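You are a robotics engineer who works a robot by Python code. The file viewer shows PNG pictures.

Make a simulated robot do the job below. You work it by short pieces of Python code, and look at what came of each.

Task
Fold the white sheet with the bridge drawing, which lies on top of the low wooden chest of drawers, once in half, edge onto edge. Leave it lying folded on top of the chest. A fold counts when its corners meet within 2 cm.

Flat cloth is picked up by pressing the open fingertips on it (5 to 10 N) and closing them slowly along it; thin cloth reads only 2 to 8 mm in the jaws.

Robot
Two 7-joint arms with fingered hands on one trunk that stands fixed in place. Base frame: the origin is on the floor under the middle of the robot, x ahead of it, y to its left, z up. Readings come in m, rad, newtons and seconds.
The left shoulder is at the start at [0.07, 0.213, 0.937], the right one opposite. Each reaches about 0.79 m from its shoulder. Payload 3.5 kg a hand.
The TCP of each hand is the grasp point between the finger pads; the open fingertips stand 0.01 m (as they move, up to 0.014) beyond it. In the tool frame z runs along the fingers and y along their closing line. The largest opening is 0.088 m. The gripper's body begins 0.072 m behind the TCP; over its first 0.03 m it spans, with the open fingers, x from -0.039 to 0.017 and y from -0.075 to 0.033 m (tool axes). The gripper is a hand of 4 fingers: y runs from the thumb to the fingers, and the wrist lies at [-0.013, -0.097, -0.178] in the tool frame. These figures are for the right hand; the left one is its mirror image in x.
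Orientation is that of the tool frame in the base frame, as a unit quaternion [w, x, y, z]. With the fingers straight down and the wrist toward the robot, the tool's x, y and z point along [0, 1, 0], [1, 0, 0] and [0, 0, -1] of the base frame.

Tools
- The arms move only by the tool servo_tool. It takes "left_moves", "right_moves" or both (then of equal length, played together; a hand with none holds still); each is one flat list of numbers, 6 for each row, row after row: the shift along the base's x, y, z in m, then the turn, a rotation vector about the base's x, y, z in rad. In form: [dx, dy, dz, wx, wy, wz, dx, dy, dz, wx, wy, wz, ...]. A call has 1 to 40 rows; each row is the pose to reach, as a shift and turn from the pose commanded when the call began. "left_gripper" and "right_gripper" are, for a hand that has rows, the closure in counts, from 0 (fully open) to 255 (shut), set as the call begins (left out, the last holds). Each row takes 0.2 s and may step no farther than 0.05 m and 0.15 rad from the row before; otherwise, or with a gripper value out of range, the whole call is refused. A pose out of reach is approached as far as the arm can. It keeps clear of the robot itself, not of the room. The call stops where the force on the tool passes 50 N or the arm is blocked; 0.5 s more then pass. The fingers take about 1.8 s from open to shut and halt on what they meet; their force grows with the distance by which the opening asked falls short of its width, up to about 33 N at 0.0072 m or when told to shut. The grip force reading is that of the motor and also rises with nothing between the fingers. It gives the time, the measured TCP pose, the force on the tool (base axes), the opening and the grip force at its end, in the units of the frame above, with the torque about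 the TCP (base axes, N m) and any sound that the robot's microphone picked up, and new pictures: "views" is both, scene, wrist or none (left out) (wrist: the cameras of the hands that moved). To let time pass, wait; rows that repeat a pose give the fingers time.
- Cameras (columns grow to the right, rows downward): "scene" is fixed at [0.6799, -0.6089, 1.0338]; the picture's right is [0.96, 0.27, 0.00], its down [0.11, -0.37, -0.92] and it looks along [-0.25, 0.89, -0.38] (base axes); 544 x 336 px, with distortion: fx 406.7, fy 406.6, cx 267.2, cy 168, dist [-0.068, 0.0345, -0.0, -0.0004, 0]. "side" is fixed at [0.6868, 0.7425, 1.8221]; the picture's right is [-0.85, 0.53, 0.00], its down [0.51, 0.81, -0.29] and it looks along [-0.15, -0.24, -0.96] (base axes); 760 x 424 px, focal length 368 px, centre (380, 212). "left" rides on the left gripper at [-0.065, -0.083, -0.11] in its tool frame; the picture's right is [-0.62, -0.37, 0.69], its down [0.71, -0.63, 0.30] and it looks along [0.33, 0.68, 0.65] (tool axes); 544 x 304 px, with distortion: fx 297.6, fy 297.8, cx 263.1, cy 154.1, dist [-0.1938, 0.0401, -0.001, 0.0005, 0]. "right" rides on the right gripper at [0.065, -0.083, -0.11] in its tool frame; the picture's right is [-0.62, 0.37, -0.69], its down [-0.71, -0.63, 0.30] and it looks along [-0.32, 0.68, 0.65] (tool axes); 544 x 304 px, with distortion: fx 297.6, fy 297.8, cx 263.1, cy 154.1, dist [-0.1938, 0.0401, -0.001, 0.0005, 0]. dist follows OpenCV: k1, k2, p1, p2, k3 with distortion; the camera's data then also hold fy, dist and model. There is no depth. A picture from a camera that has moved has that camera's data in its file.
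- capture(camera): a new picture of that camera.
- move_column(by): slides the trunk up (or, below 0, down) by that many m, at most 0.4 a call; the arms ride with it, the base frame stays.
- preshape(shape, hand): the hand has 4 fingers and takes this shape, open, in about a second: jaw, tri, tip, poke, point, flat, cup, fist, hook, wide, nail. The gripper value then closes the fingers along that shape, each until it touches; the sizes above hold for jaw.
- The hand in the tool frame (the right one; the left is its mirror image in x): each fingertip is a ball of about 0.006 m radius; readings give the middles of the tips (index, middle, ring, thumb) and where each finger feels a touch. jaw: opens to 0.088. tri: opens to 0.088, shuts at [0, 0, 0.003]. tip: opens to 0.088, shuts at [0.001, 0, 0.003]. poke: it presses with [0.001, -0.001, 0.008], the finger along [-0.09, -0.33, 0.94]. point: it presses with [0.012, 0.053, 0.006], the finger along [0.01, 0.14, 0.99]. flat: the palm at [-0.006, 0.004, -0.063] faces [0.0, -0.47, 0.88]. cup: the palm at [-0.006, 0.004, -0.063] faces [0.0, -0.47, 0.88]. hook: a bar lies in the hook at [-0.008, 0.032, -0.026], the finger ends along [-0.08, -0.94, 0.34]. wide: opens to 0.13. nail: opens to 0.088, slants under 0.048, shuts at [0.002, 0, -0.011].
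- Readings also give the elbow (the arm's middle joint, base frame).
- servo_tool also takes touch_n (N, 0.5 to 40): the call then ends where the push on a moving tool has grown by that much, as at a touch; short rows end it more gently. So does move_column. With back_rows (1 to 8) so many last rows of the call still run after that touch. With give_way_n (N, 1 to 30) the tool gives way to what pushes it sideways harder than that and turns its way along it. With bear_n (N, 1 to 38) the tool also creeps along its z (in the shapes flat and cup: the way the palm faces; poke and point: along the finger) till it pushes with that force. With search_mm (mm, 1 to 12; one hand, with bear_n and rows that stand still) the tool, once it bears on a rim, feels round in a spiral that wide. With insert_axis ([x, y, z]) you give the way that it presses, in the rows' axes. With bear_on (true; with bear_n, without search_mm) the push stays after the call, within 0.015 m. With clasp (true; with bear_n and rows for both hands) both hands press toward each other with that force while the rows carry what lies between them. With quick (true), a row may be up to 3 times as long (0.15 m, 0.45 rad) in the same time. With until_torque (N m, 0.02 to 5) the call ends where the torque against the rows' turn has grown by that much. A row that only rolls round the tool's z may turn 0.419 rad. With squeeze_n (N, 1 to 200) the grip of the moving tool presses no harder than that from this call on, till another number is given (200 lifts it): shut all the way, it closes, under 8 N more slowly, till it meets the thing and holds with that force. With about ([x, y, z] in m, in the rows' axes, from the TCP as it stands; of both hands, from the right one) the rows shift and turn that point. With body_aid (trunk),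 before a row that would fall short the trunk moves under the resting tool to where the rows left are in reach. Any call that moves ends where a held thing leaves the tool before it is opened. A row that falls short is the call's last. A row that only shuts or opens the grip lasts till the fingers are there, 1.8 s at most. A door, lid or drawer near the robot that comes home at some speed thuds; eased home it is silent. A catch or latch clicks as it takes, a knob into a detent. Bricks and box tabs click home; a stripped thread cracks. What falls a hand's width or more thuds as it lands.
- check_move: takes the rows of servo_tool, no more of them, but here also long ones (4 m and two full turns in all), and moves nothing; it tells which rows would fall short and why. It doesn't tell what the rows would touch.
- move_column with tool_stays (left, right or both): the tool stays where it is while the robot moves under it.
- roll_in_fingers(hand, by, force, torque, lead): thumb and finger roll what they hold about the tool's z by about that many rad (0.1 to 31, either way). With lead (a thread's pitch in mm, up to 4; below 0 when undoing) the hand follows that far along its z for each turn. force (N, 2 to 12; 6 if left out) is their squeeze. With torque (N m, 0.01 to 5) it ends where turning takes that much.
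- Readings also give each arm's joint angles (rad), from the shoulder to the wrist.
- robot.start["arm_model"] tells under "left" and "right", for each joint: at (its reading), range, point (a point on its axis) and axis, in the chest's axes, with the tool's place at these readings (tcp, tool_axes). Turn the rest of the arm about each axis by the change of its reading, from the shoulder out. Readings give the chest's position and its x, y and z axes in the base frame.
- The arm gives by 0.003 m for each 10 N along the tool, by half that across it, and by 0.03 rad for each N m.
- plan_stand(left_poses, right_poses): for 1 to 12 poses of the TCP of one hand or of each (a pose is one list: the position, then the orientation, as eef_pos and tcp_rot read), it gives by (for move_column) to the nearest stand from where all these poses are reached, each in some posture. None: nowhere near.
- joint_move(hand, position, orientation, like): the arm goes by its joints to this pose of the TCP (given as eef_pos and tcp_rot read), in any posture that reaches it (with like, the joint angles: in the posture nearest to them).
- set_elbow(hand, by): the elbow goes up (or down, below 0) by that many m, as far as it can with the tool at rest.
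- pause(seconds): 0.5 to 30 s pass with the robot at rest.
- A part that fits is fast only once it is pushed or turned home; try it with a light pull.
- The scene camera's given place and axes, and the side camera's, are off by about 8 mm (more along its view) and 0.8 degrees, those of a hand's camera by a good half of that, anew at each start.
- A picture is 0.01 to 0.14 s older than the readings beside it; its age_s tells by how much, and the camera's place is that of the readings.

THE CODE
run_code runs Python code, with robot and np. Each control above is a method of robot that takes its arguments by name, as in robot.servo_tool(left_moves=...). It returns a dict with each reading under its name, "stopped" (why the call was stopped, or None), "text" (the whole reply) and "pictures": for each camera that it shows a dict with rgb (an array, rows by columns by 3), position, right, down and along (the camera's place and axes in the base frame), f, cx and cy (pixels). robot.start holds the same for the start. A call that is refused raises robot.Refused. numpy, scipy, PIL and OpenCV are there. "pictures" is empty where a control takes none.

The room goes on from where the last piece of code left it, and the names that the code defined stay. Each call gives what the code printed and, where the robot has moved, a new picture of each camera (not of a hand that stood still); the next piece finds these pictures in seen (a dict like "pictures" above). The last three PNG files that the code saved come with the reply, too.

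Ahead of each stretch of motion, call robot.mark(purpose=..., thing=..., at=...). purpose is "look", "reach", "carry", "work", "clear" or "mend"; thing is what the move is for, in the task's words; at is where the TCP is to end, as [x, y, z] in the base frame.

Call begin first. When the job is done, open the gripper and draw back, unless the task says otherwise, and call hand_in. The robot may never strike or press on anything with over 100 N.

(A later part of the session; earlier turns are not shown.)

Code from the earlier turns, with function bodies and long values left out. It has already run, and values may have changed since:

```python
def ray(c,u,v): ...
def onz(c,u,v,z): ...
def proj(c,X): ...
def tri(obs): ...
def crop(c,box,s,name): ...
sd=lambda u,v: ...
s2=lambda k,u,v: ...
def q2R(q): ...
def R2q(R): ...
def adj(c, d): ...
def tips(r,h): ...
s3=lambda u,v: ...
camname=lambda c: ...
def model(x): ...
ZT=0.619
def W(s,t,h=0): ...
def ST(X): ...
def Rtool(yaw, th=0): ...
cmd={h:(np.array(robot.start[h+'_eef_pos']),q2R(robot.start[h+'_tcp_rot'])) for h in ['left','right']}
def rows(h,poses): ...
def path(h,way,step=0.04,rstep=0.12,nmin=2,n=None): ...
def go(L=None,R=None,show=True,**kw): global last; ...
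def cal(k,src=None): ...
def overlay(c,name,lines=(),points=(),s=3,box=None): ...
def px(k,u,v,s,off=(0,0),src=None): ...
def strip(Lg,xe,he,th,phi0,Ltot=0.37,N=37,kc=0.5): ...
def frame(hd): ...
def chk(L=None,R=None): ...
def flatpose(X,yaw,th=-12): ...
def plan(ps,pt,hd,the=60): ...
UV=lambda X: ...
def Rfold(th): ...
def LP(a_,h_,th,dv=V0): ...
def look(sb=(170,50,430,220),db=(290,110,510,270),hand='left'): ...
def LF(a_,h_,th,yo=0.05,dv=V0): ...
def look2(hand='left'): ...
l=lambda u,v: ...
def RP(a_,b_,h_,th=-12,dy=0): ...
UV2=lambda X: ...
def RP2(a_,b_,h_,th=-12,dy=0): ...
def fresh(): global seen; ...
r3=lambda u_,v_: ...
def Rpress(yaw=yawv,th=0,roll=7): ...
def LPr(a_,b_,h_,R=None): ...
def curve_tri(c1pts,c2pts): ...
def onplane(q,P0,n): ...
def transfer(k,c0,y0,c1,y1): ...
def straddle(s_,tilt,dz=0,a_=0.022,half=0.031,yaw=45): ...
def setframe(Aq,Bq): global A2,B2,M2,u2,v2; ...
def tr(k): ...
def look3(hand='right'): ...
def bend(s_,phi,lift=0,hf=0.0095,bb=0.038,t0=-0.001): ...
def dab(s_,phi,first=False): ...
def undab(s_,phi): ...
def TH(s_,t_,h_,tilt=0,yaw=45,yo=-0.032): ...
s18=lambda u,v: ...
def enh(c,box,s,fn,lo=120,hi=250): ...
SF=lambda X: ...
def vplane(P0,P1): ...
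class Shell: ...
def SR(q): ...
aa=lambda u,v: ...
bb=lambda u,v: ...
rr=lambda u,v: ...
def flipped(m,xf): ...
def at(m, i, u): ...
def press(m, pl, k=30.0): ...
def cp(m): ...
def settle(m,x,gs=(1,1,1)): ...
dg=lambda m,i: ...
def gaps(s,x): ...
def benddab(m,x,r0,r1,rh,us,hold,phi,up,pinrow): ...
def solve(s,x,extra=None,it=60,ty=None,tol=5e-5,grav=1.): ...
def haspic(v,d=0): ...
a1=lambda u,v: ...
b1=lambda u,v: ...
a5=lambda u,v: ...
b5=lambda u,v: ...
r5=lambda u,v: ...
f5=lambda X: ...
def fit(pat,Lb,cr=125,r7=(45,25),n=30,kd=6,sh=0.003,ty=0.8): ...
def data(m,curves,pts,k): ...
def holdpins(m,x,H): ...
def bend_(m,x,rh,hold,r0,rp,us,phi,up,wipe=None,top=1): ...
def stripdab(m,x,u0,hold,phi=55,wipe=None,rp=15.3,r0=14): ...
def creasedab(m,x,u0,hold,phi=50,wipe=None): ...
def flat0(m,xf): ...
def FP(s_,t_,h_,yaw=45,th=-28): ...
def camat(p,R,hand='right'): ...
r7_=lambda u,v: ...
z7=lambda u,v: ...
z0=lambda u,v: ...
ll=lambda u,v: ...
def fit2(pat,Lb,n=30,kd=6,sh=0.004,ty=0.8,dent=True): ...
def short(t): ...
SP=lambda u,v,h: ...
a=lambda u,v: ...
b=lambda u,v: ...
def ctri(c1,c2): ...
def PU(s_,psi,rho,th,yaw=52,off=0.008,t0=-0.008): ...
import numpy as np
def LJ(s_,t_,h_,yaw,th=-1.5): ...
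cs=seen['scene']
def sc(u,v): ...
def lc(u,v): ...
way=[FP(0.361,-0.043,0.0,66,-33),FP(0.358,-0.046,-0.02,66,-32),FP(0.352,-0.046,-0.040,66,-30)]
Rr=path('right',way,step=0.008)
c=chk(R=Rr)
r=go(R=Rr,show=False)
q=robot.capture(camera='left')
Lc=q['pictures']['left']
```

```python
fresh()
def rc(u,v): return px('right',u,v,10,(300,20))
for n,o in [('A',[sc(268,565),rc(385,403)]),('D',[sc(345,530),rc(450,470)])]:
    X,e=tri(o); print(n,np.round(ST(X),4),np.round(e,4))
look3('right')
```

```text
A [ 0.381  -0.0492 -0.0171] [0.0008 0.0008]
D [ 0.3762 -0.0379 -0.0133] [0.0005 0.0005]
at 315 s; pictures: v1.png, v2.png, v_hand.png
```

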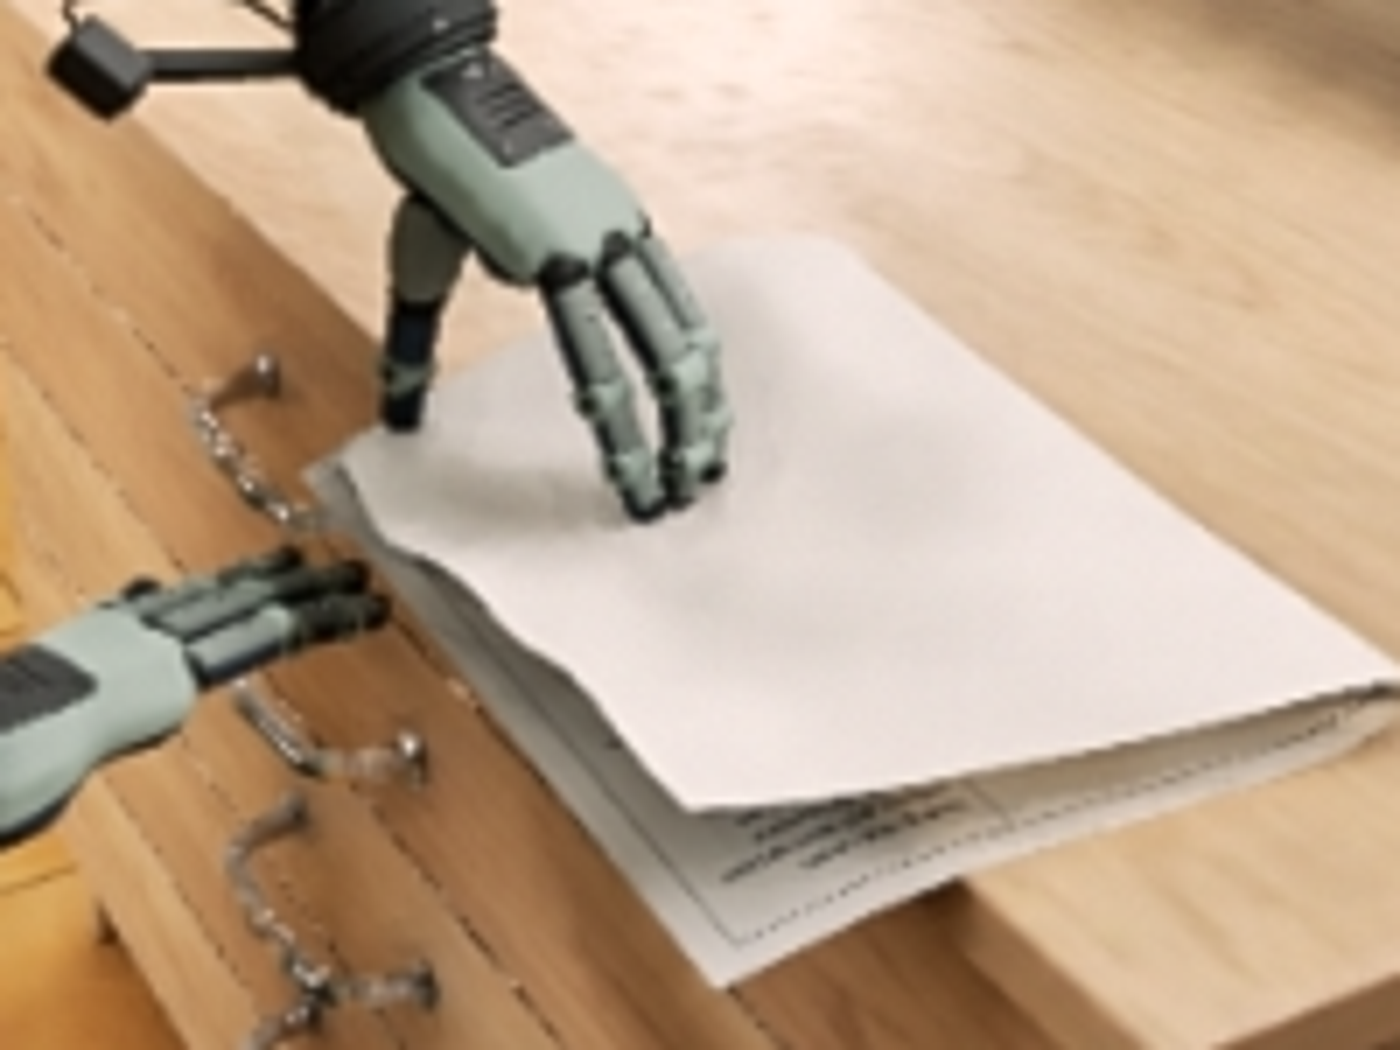

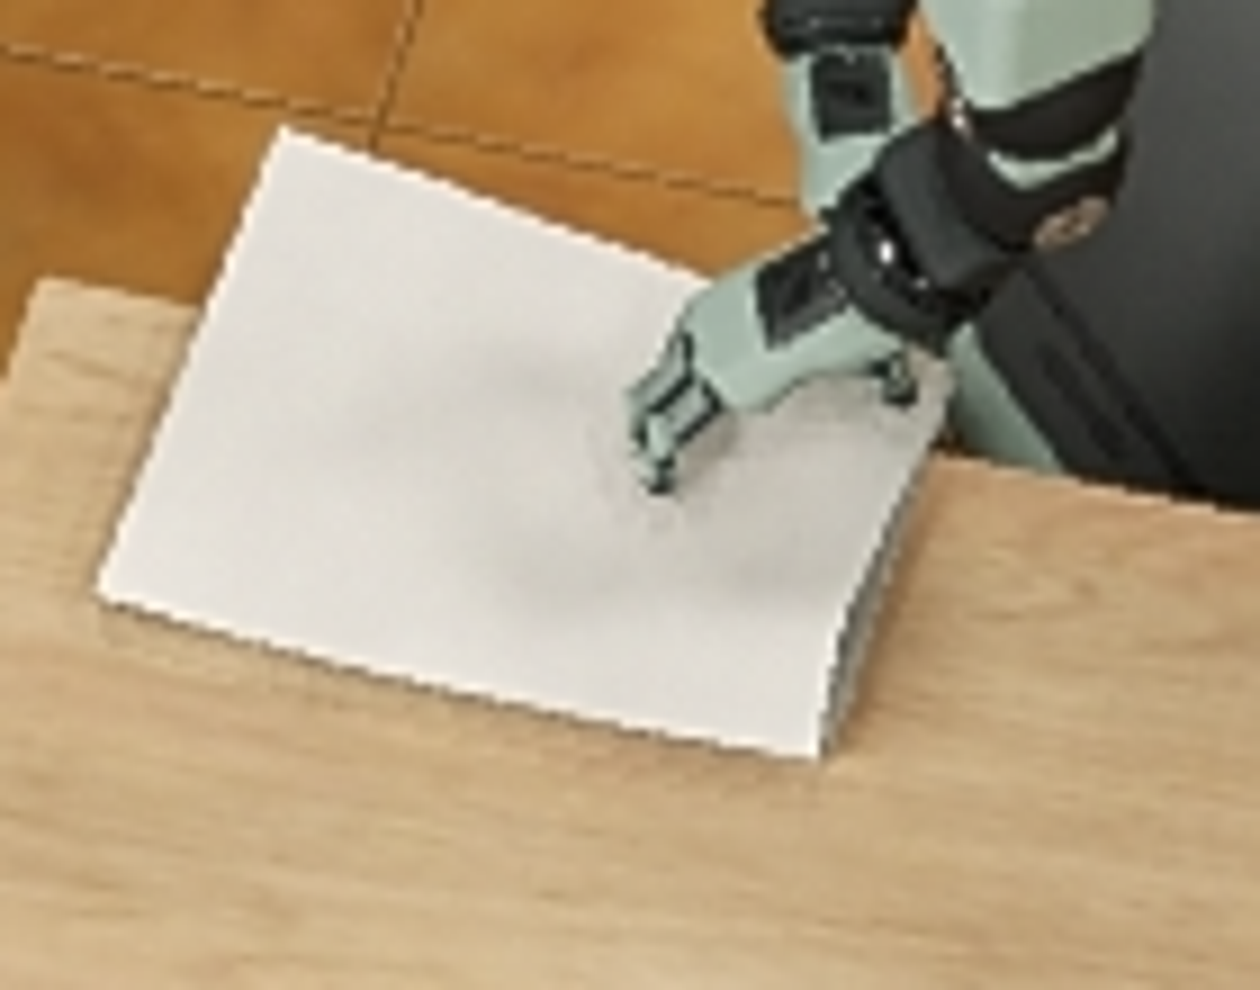

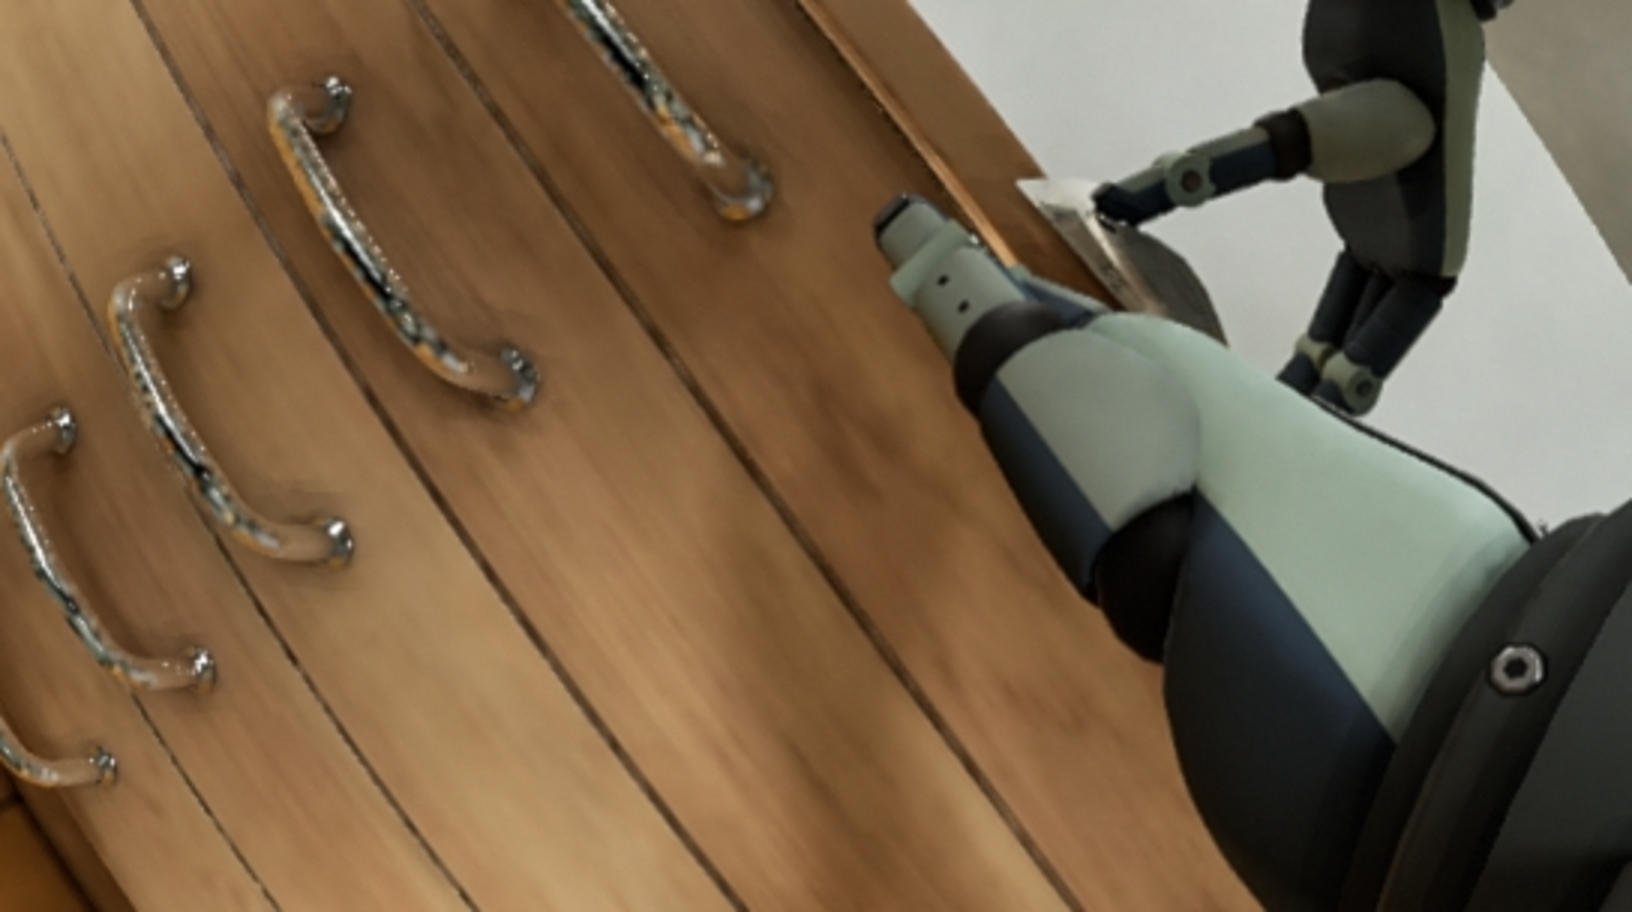

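```python
wayR=[FP(0.30,-0.046,-0.046,62,-30),FP(0.22,-0.056,-0.046,55,-30),FP(0.175,-0.097,-0.04,52,-30),FP(0.165,-0.105,0.0,52,-25),FP(0.165,-0.10,0.07,50,-14)]
Rr=path('right',wayR,step=0.022)
n=len(Rr)
L0=cmd['left']
wayL=[(L0[0]+[0,0,0.02],L0[1]),(L0[0]+[0,0,0.05],L0[1]),LJ(0.31,0.02,0.095,-28)]
Lr=path('left',wayL,n=n)
c=chk(L=Lr,R=Rr); print(c,len(Rr),len(Lr)); assert 'every row' in c
robot.mark(purpose='clear',thing='white sheet with the bridge drawing',at=[float(x) for x in wayL[-1][0]])
r=go(L=Lr,R=Rr,show=False)
print(r['stopped'])
fresh(); look3('right')
```

```text
every row is in reach 18 18
None
at 319 s; pictures: scene, right, left, side, v1.png, v2.png, v_hand.png
```

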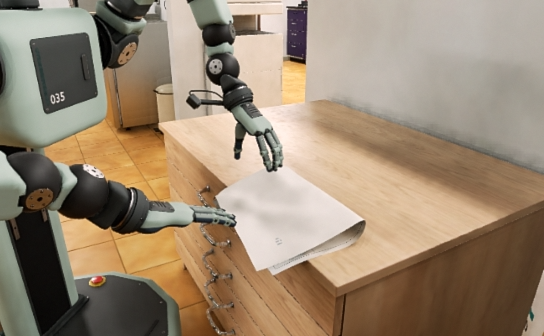

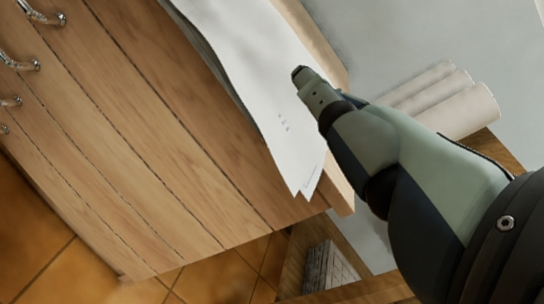

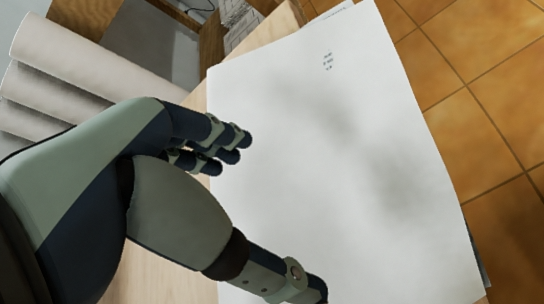

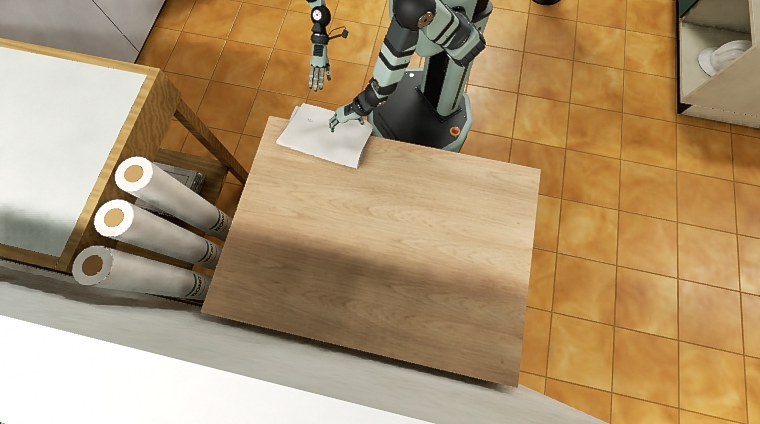

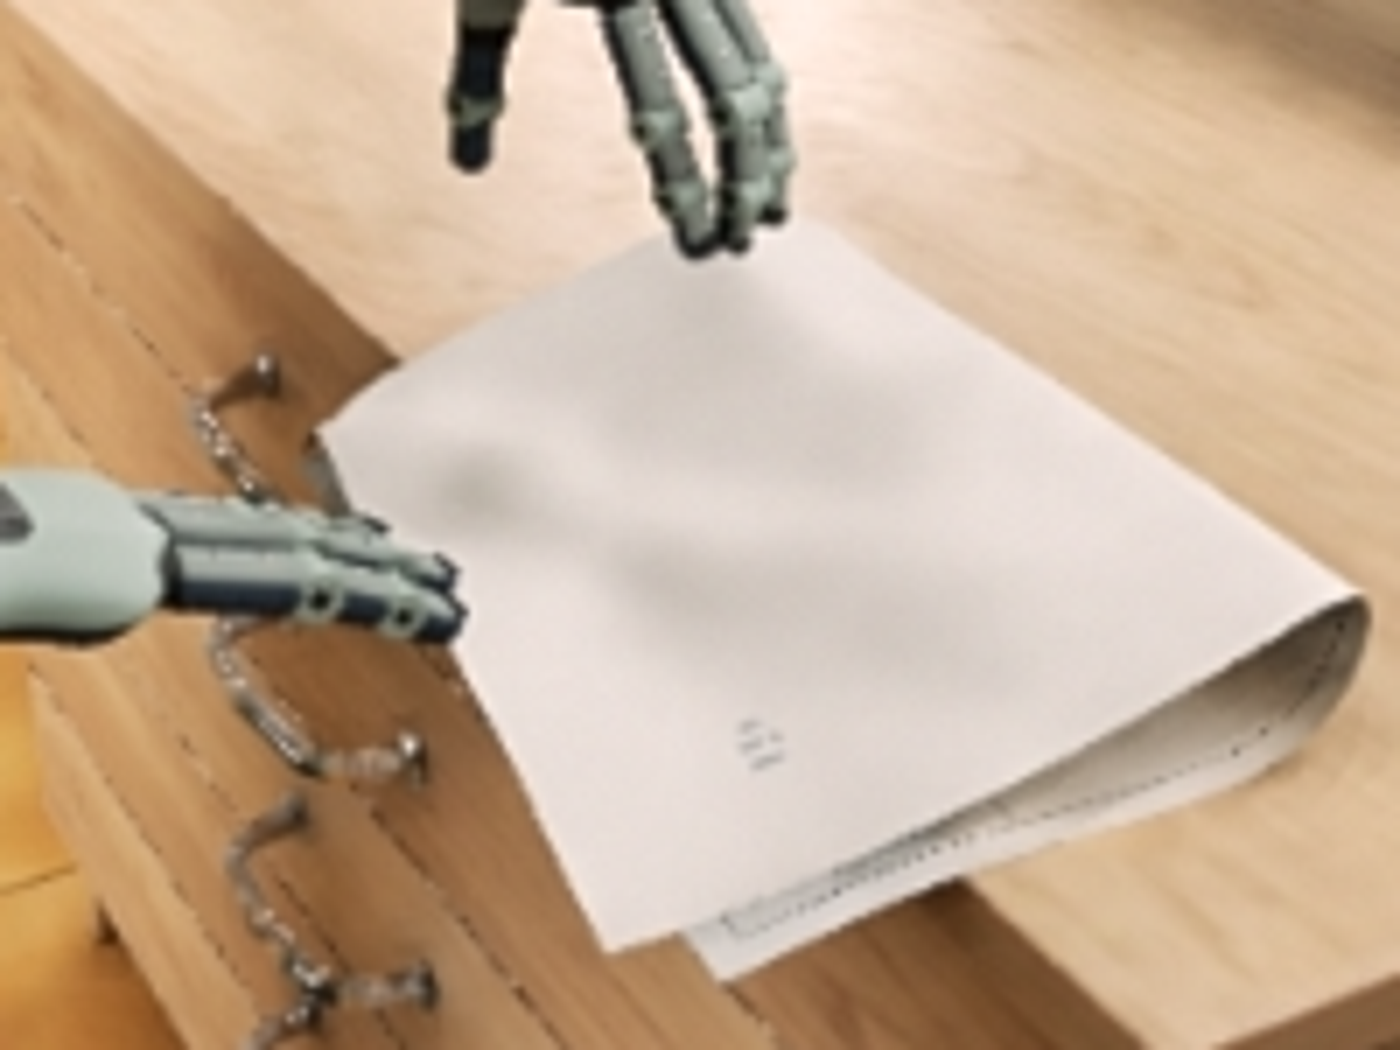

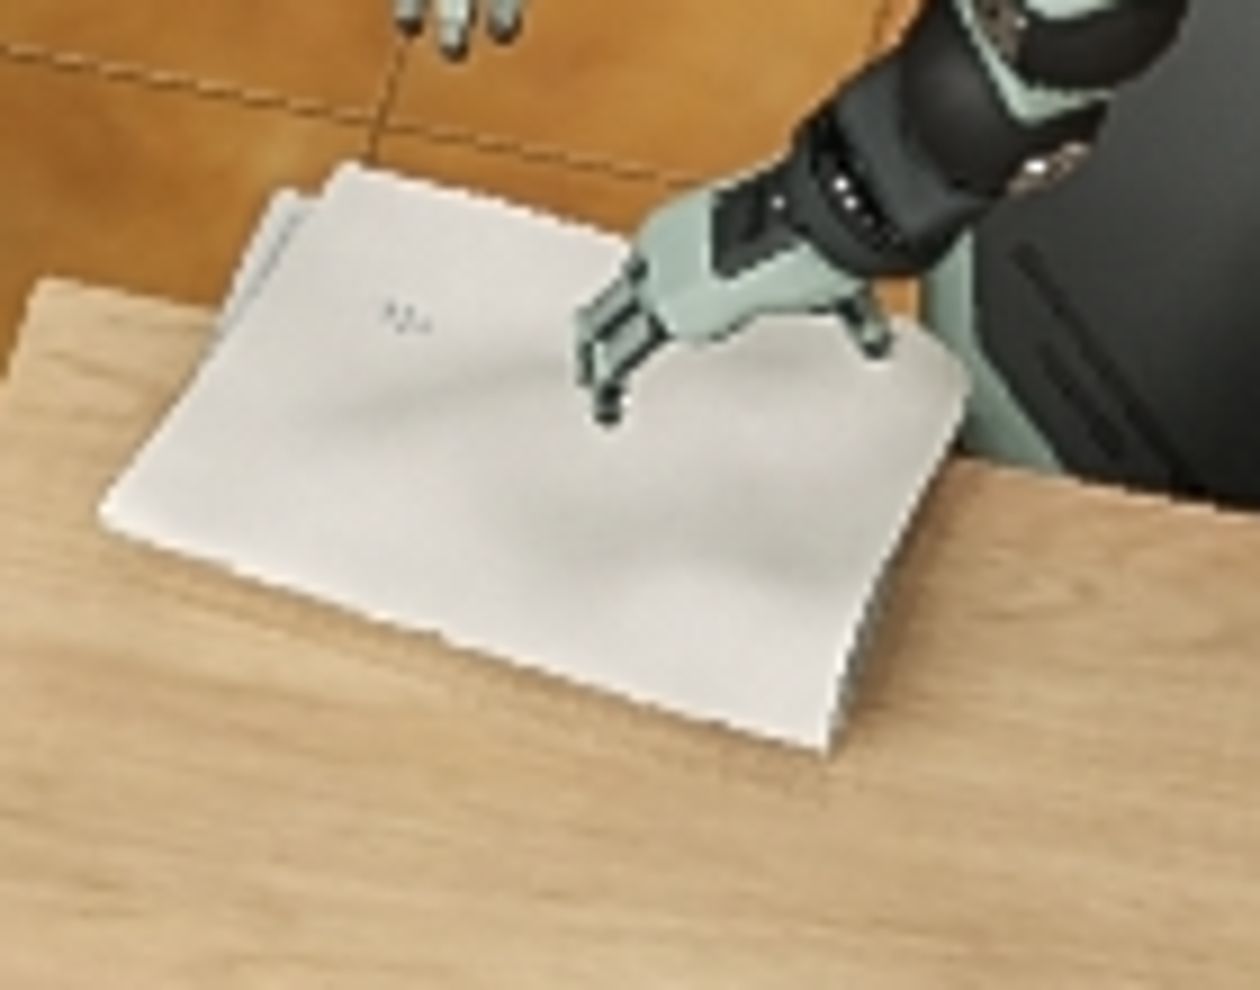

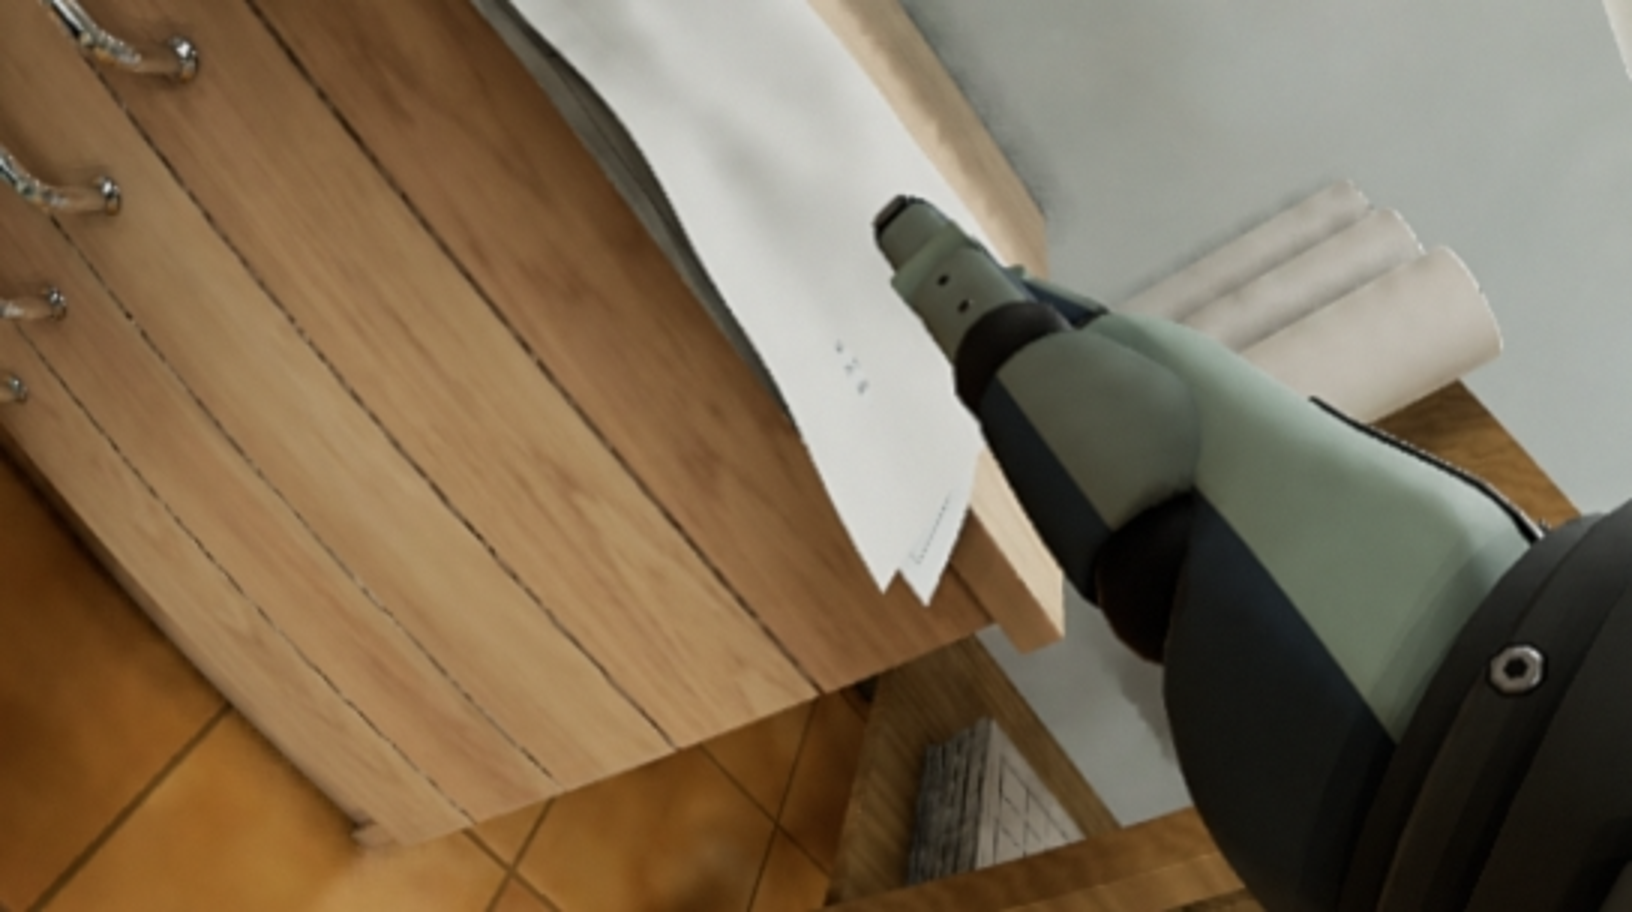

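```python
fresh(); look3('left')
for n,o in [('B',[a(724,983),b(280,186)]),('C',[a(608,953),b(342,160)]),('D',[a(316,430),b(973,383)])]:
    X,e=tri(o); print(n,np.round(ST(X),4),np.round(e,4))
crop(seen['scene'],(300,205,375,270),16,'c1.png')
crop(seen['scene'],(200,170,260,220),18,'c2.png')
```

```text
B [ 0.0804 -0.066  -0.0083] [0.0004 0.0004]
C [ 0.1028 -0.0839 -0.0081] [0.0002 0.0002]
D [ 0.3854 -0.0392 -0.0074] [0.0016 0.0016]
at 319 s; pictures: v_hand.png, c1.png, c2.png
```

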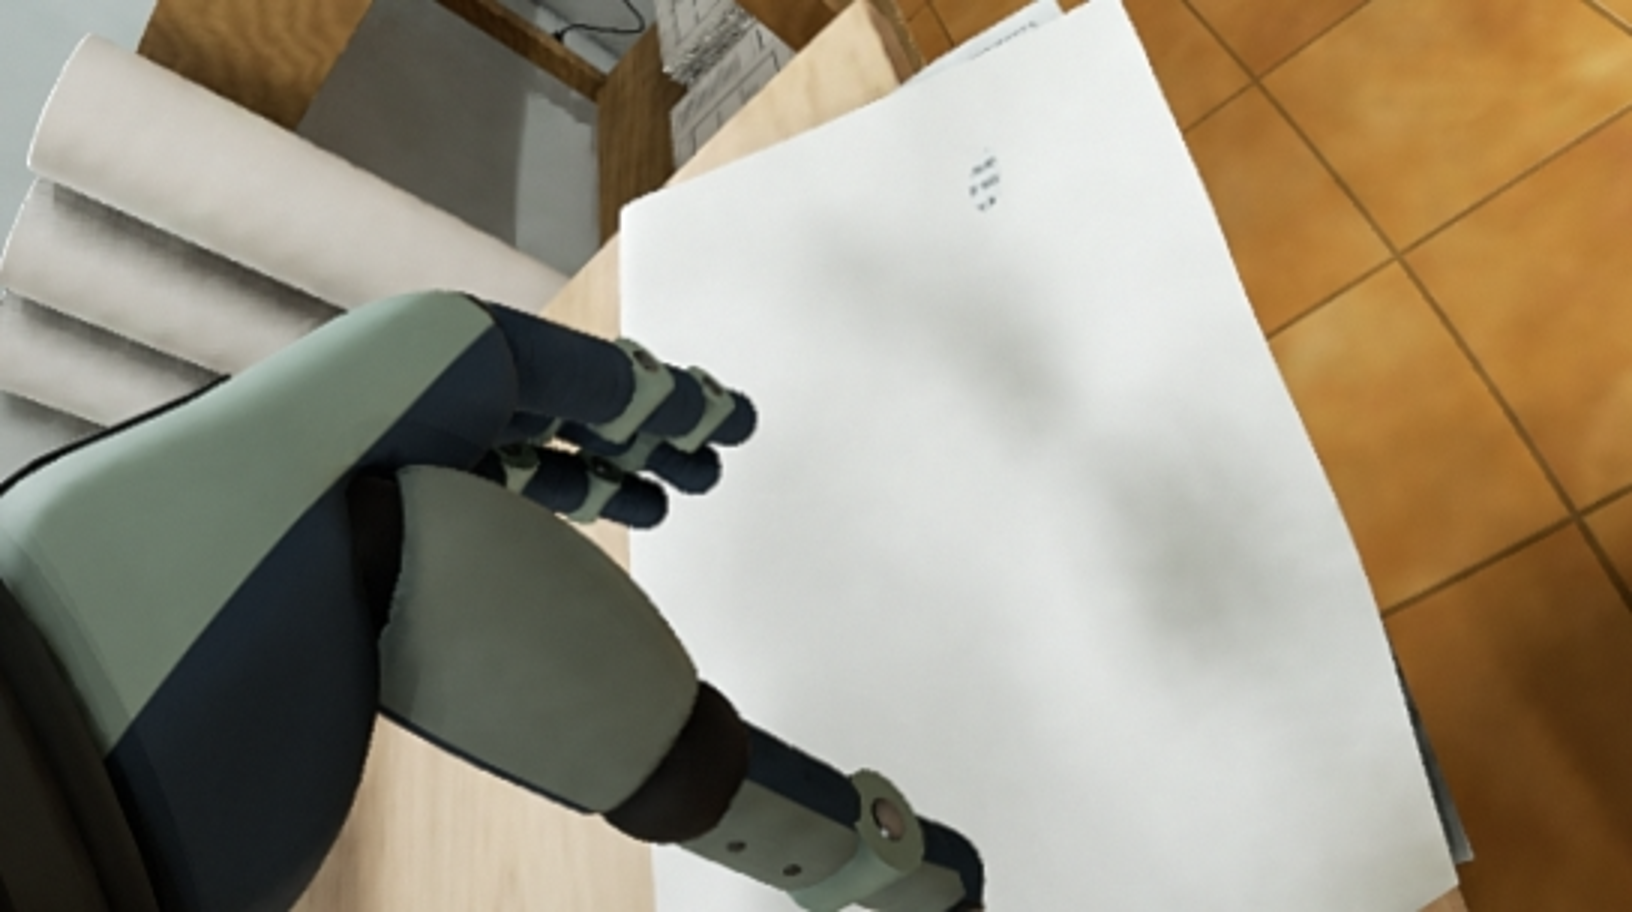

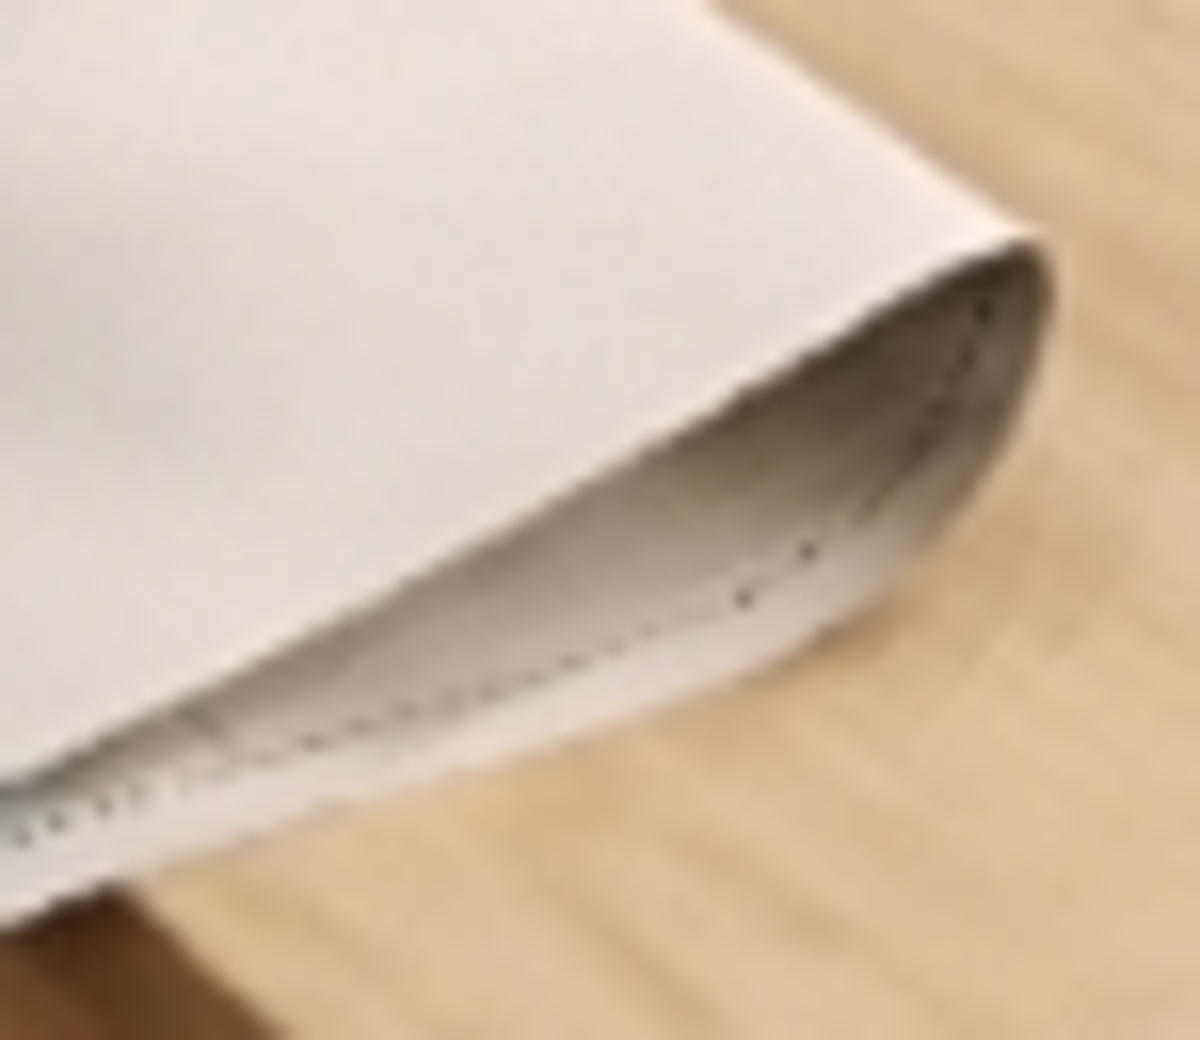

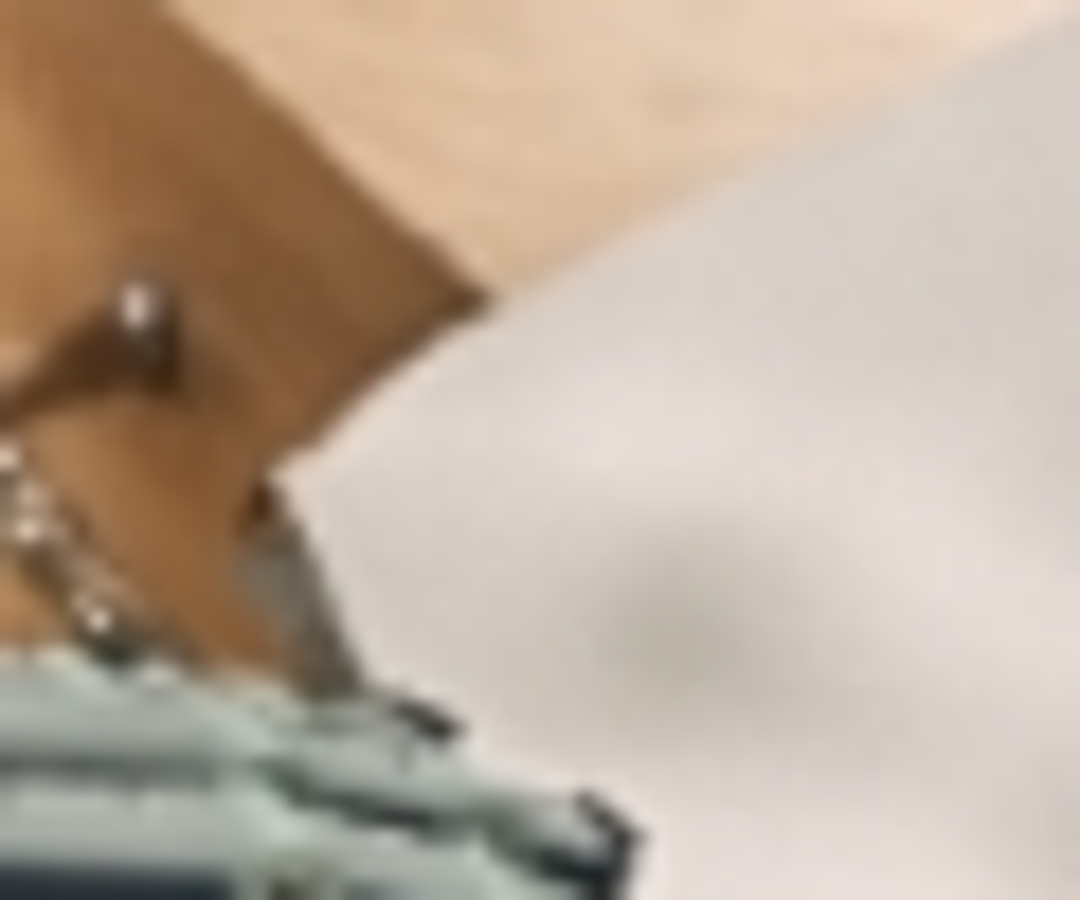

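```python
fresh()
old={k:seen[k]['rgb'].copy() for k in ['scene','side','left','right']}
robot.pause(seconds=10)
fresh()
new={k:robot.capture(camera=k)['pictures'][k]['rgb'] for k in ['scene','side','left','right']}
from PIL import Image
def cmp(k,box,s,name):
    x0,y0,x1,y1=box
    A_=old[k][y0:y1,x0:x1].mean(2); B_=new[k][y0:y1,x0:x1].mean(2)
    im=np.dstack([A_,B_,B_]).astype(np.uint8)
    Image.fromarray(im).resize(((x1-x0)*s,(y1-y0)*s),Image.BICUBIC).save(name)
cmp('scene',(190,150,380,290),7,'c1.png'); cmp('right',(140,0,380,230),5,'c2.png'); cmp('left',(180,0,544,304),4,'c3.png')
```

```text
at 329 s; pictures: scene, side, c1.png, c2.png, c3.png
```

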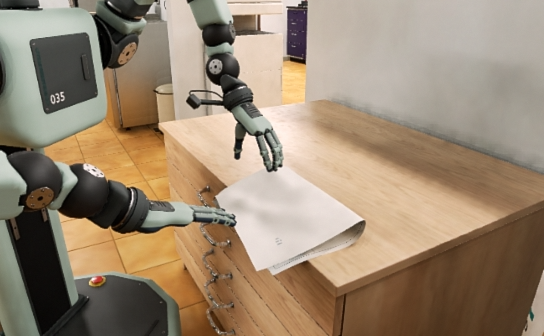

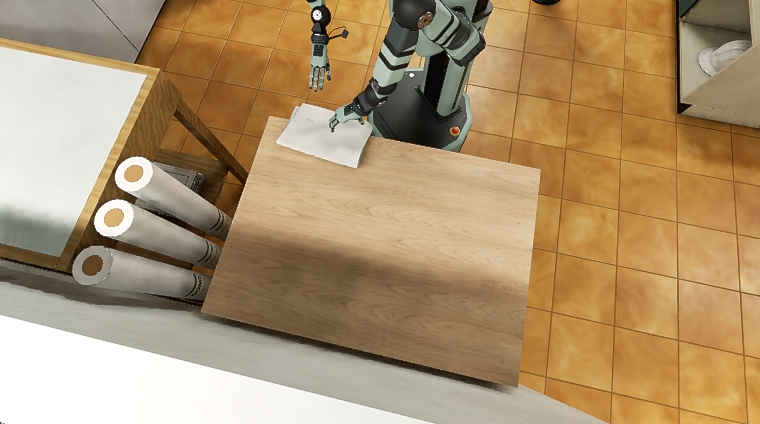

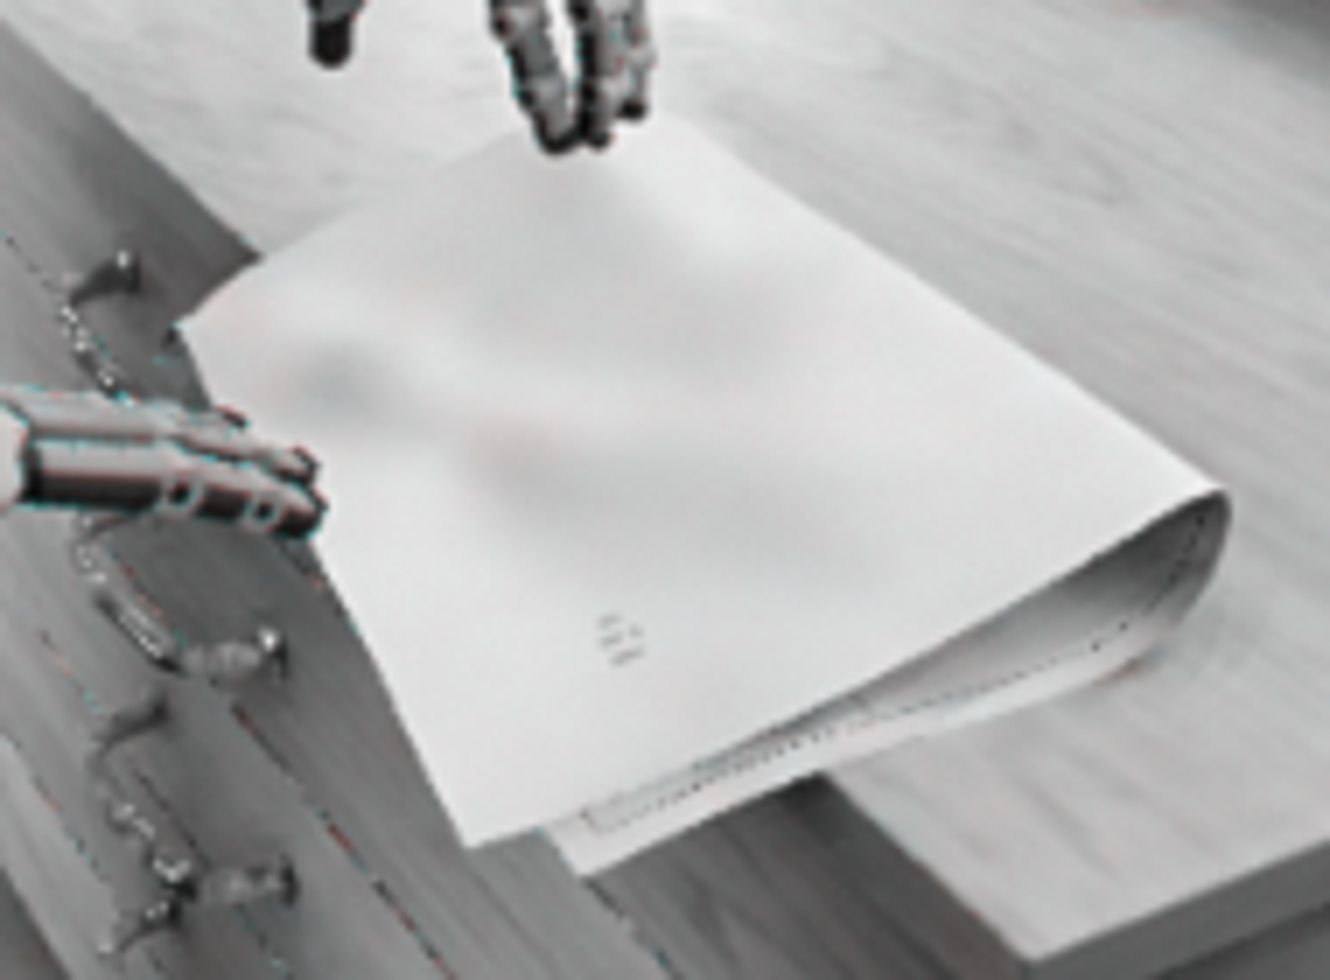

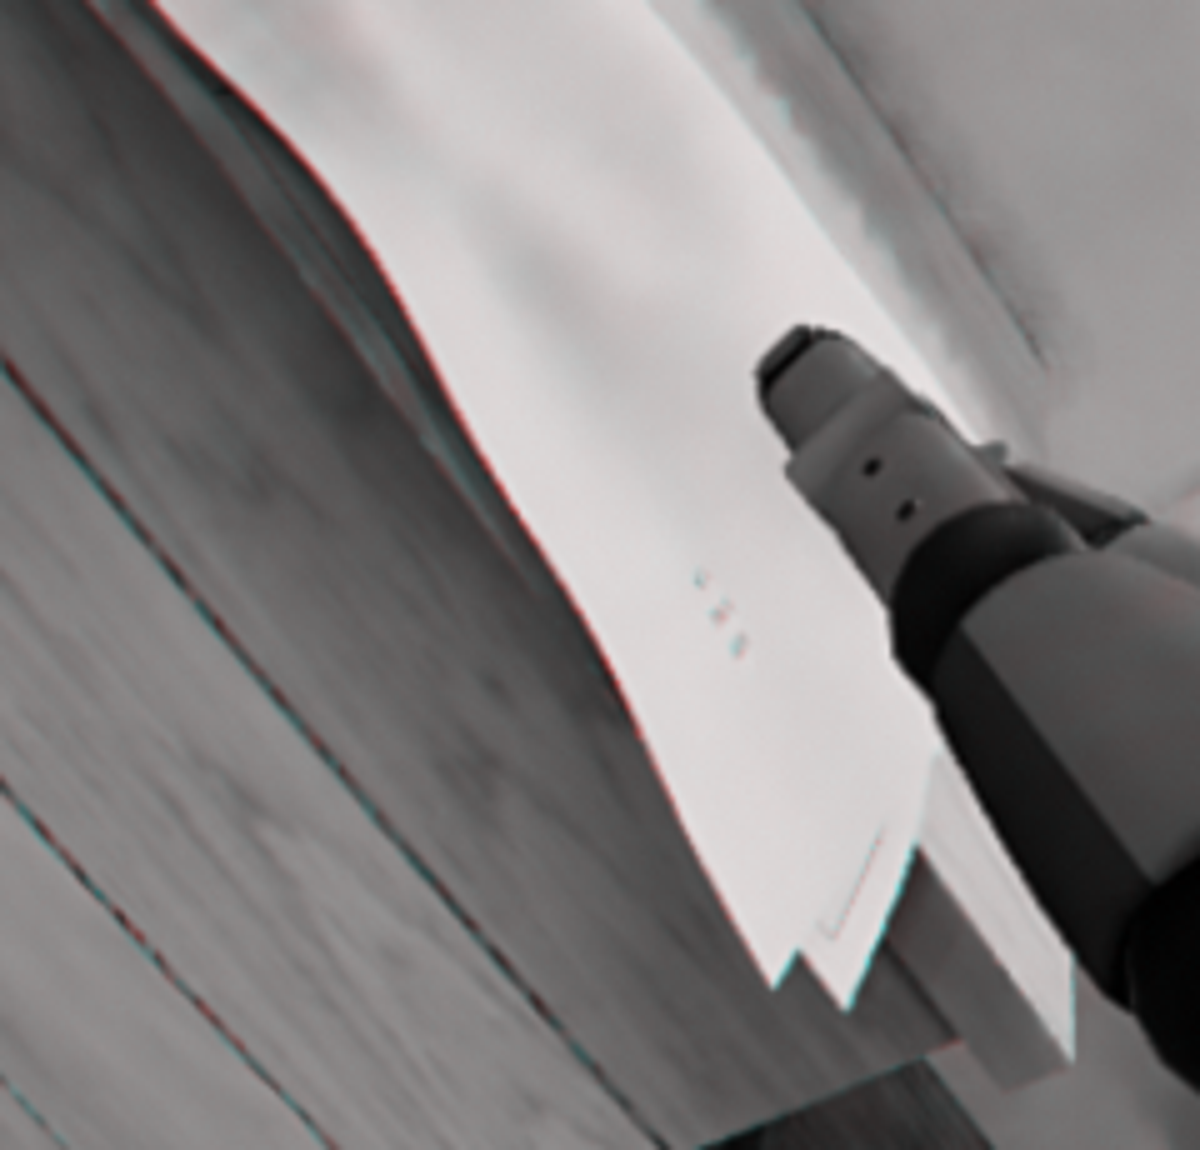

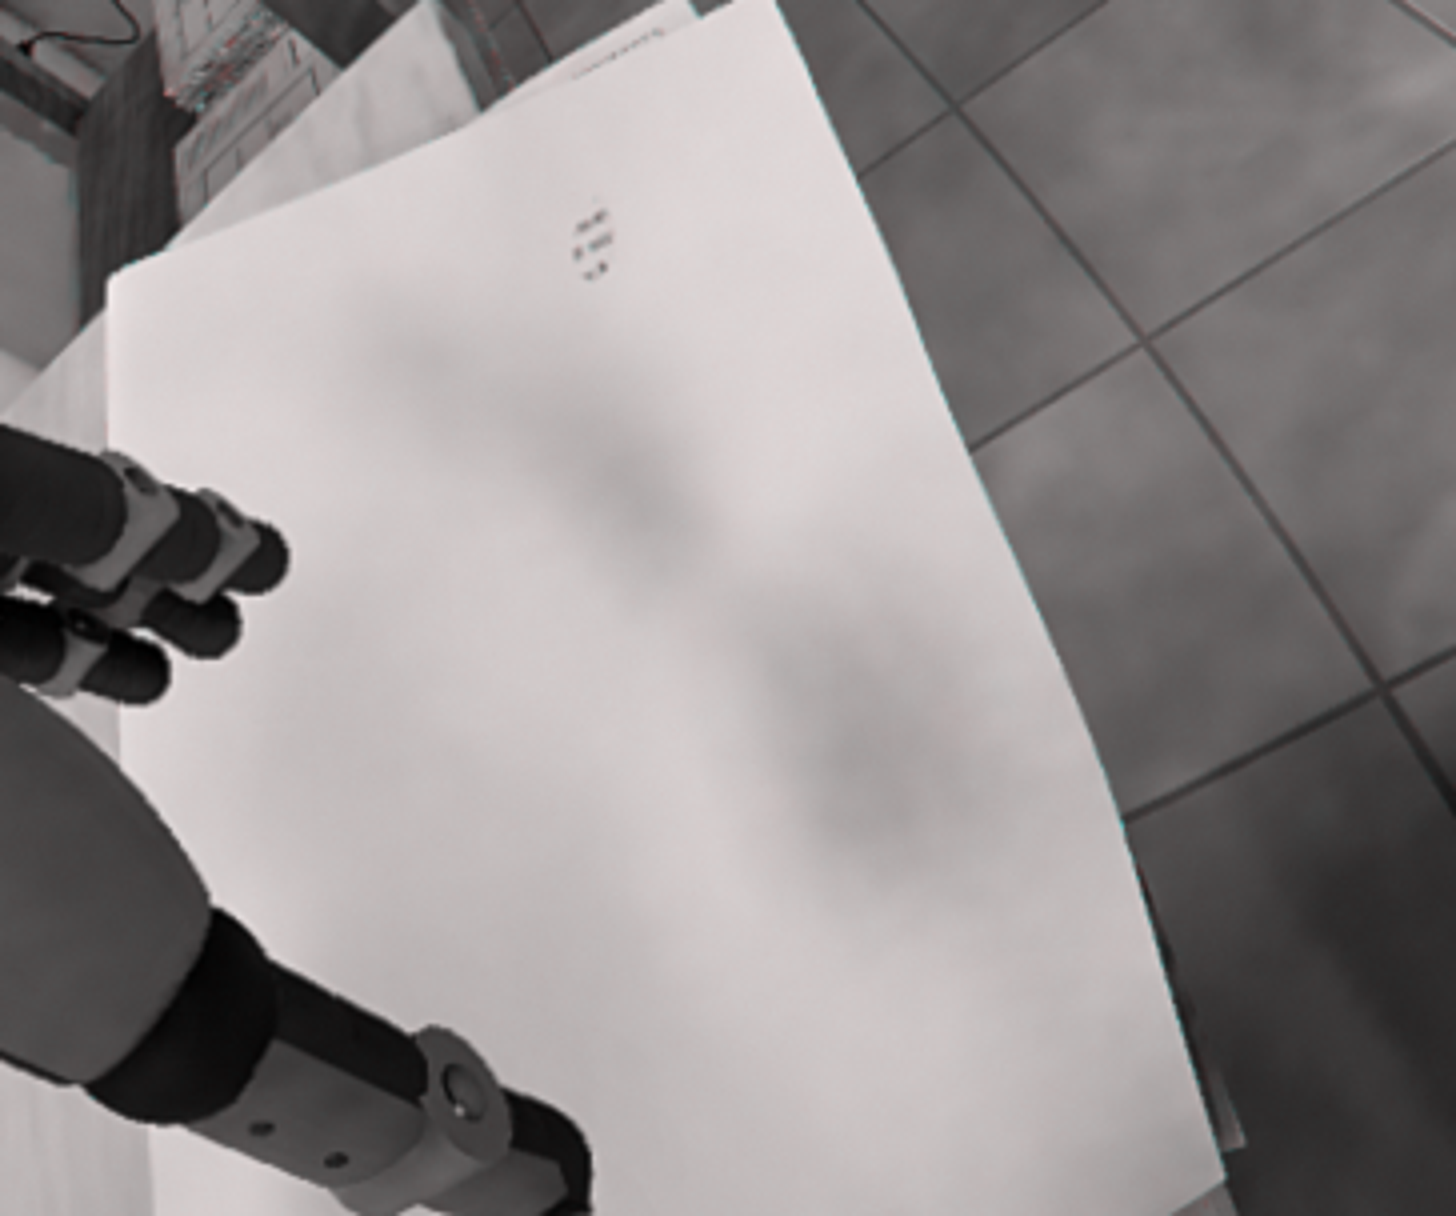

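```python
for n,o in [('apexB',[a(1366,598),b(103,515)]),('apexA',[a(822,224),b(828,750)])]:
    X,e=tri(o); print(n,np.round(ST(X),4),np.round(e,4))
print(ctri([a(1340,585),a(1250,527),a(1150,458),a(1050,385),a(950,312),a(860,248)],[b(103,520),b(200,555),b(320,597),b(440,637),b(600,680),b(720,717),b(828,750)]))
tests=[LJ(0.222,0.115,0.06,-42),LJ(0.222,0.13,0.011,-42),LJ(0.26,0.235,0.011,-45),LJ(0.26,0.235,0.05,-45),LJ(0.175,0.235,0.05,-45),LJ(0.175,0.235,0.011,-45),LJ(0.345,0.235,0.05,-45),LJ(0.345,0.235,0.011,-45)]
print(chk(L=tests))
print(chk(R=[FP(0.175,0.0,0.06,48,-10),FP(0.175,0.10,0.04,48,-10),FP(0.175,0.10,0.0085,48,-10)]))
```

```text
apexB [0.0755 0.1184 0.0436] [0.0001 0.0001]
apexA [0.3732 0.1456 0.0302] [0.0036 0.0036]
[[ 88 121  40   0]
 [129 125  36   0]
 [180 131  33   0]
 [236 137  31   1]
 [295 141  30   0]
 [357 147  28   0]]
every row is in reach
every row is in reach
at 329 s; pictures: scene, side
```

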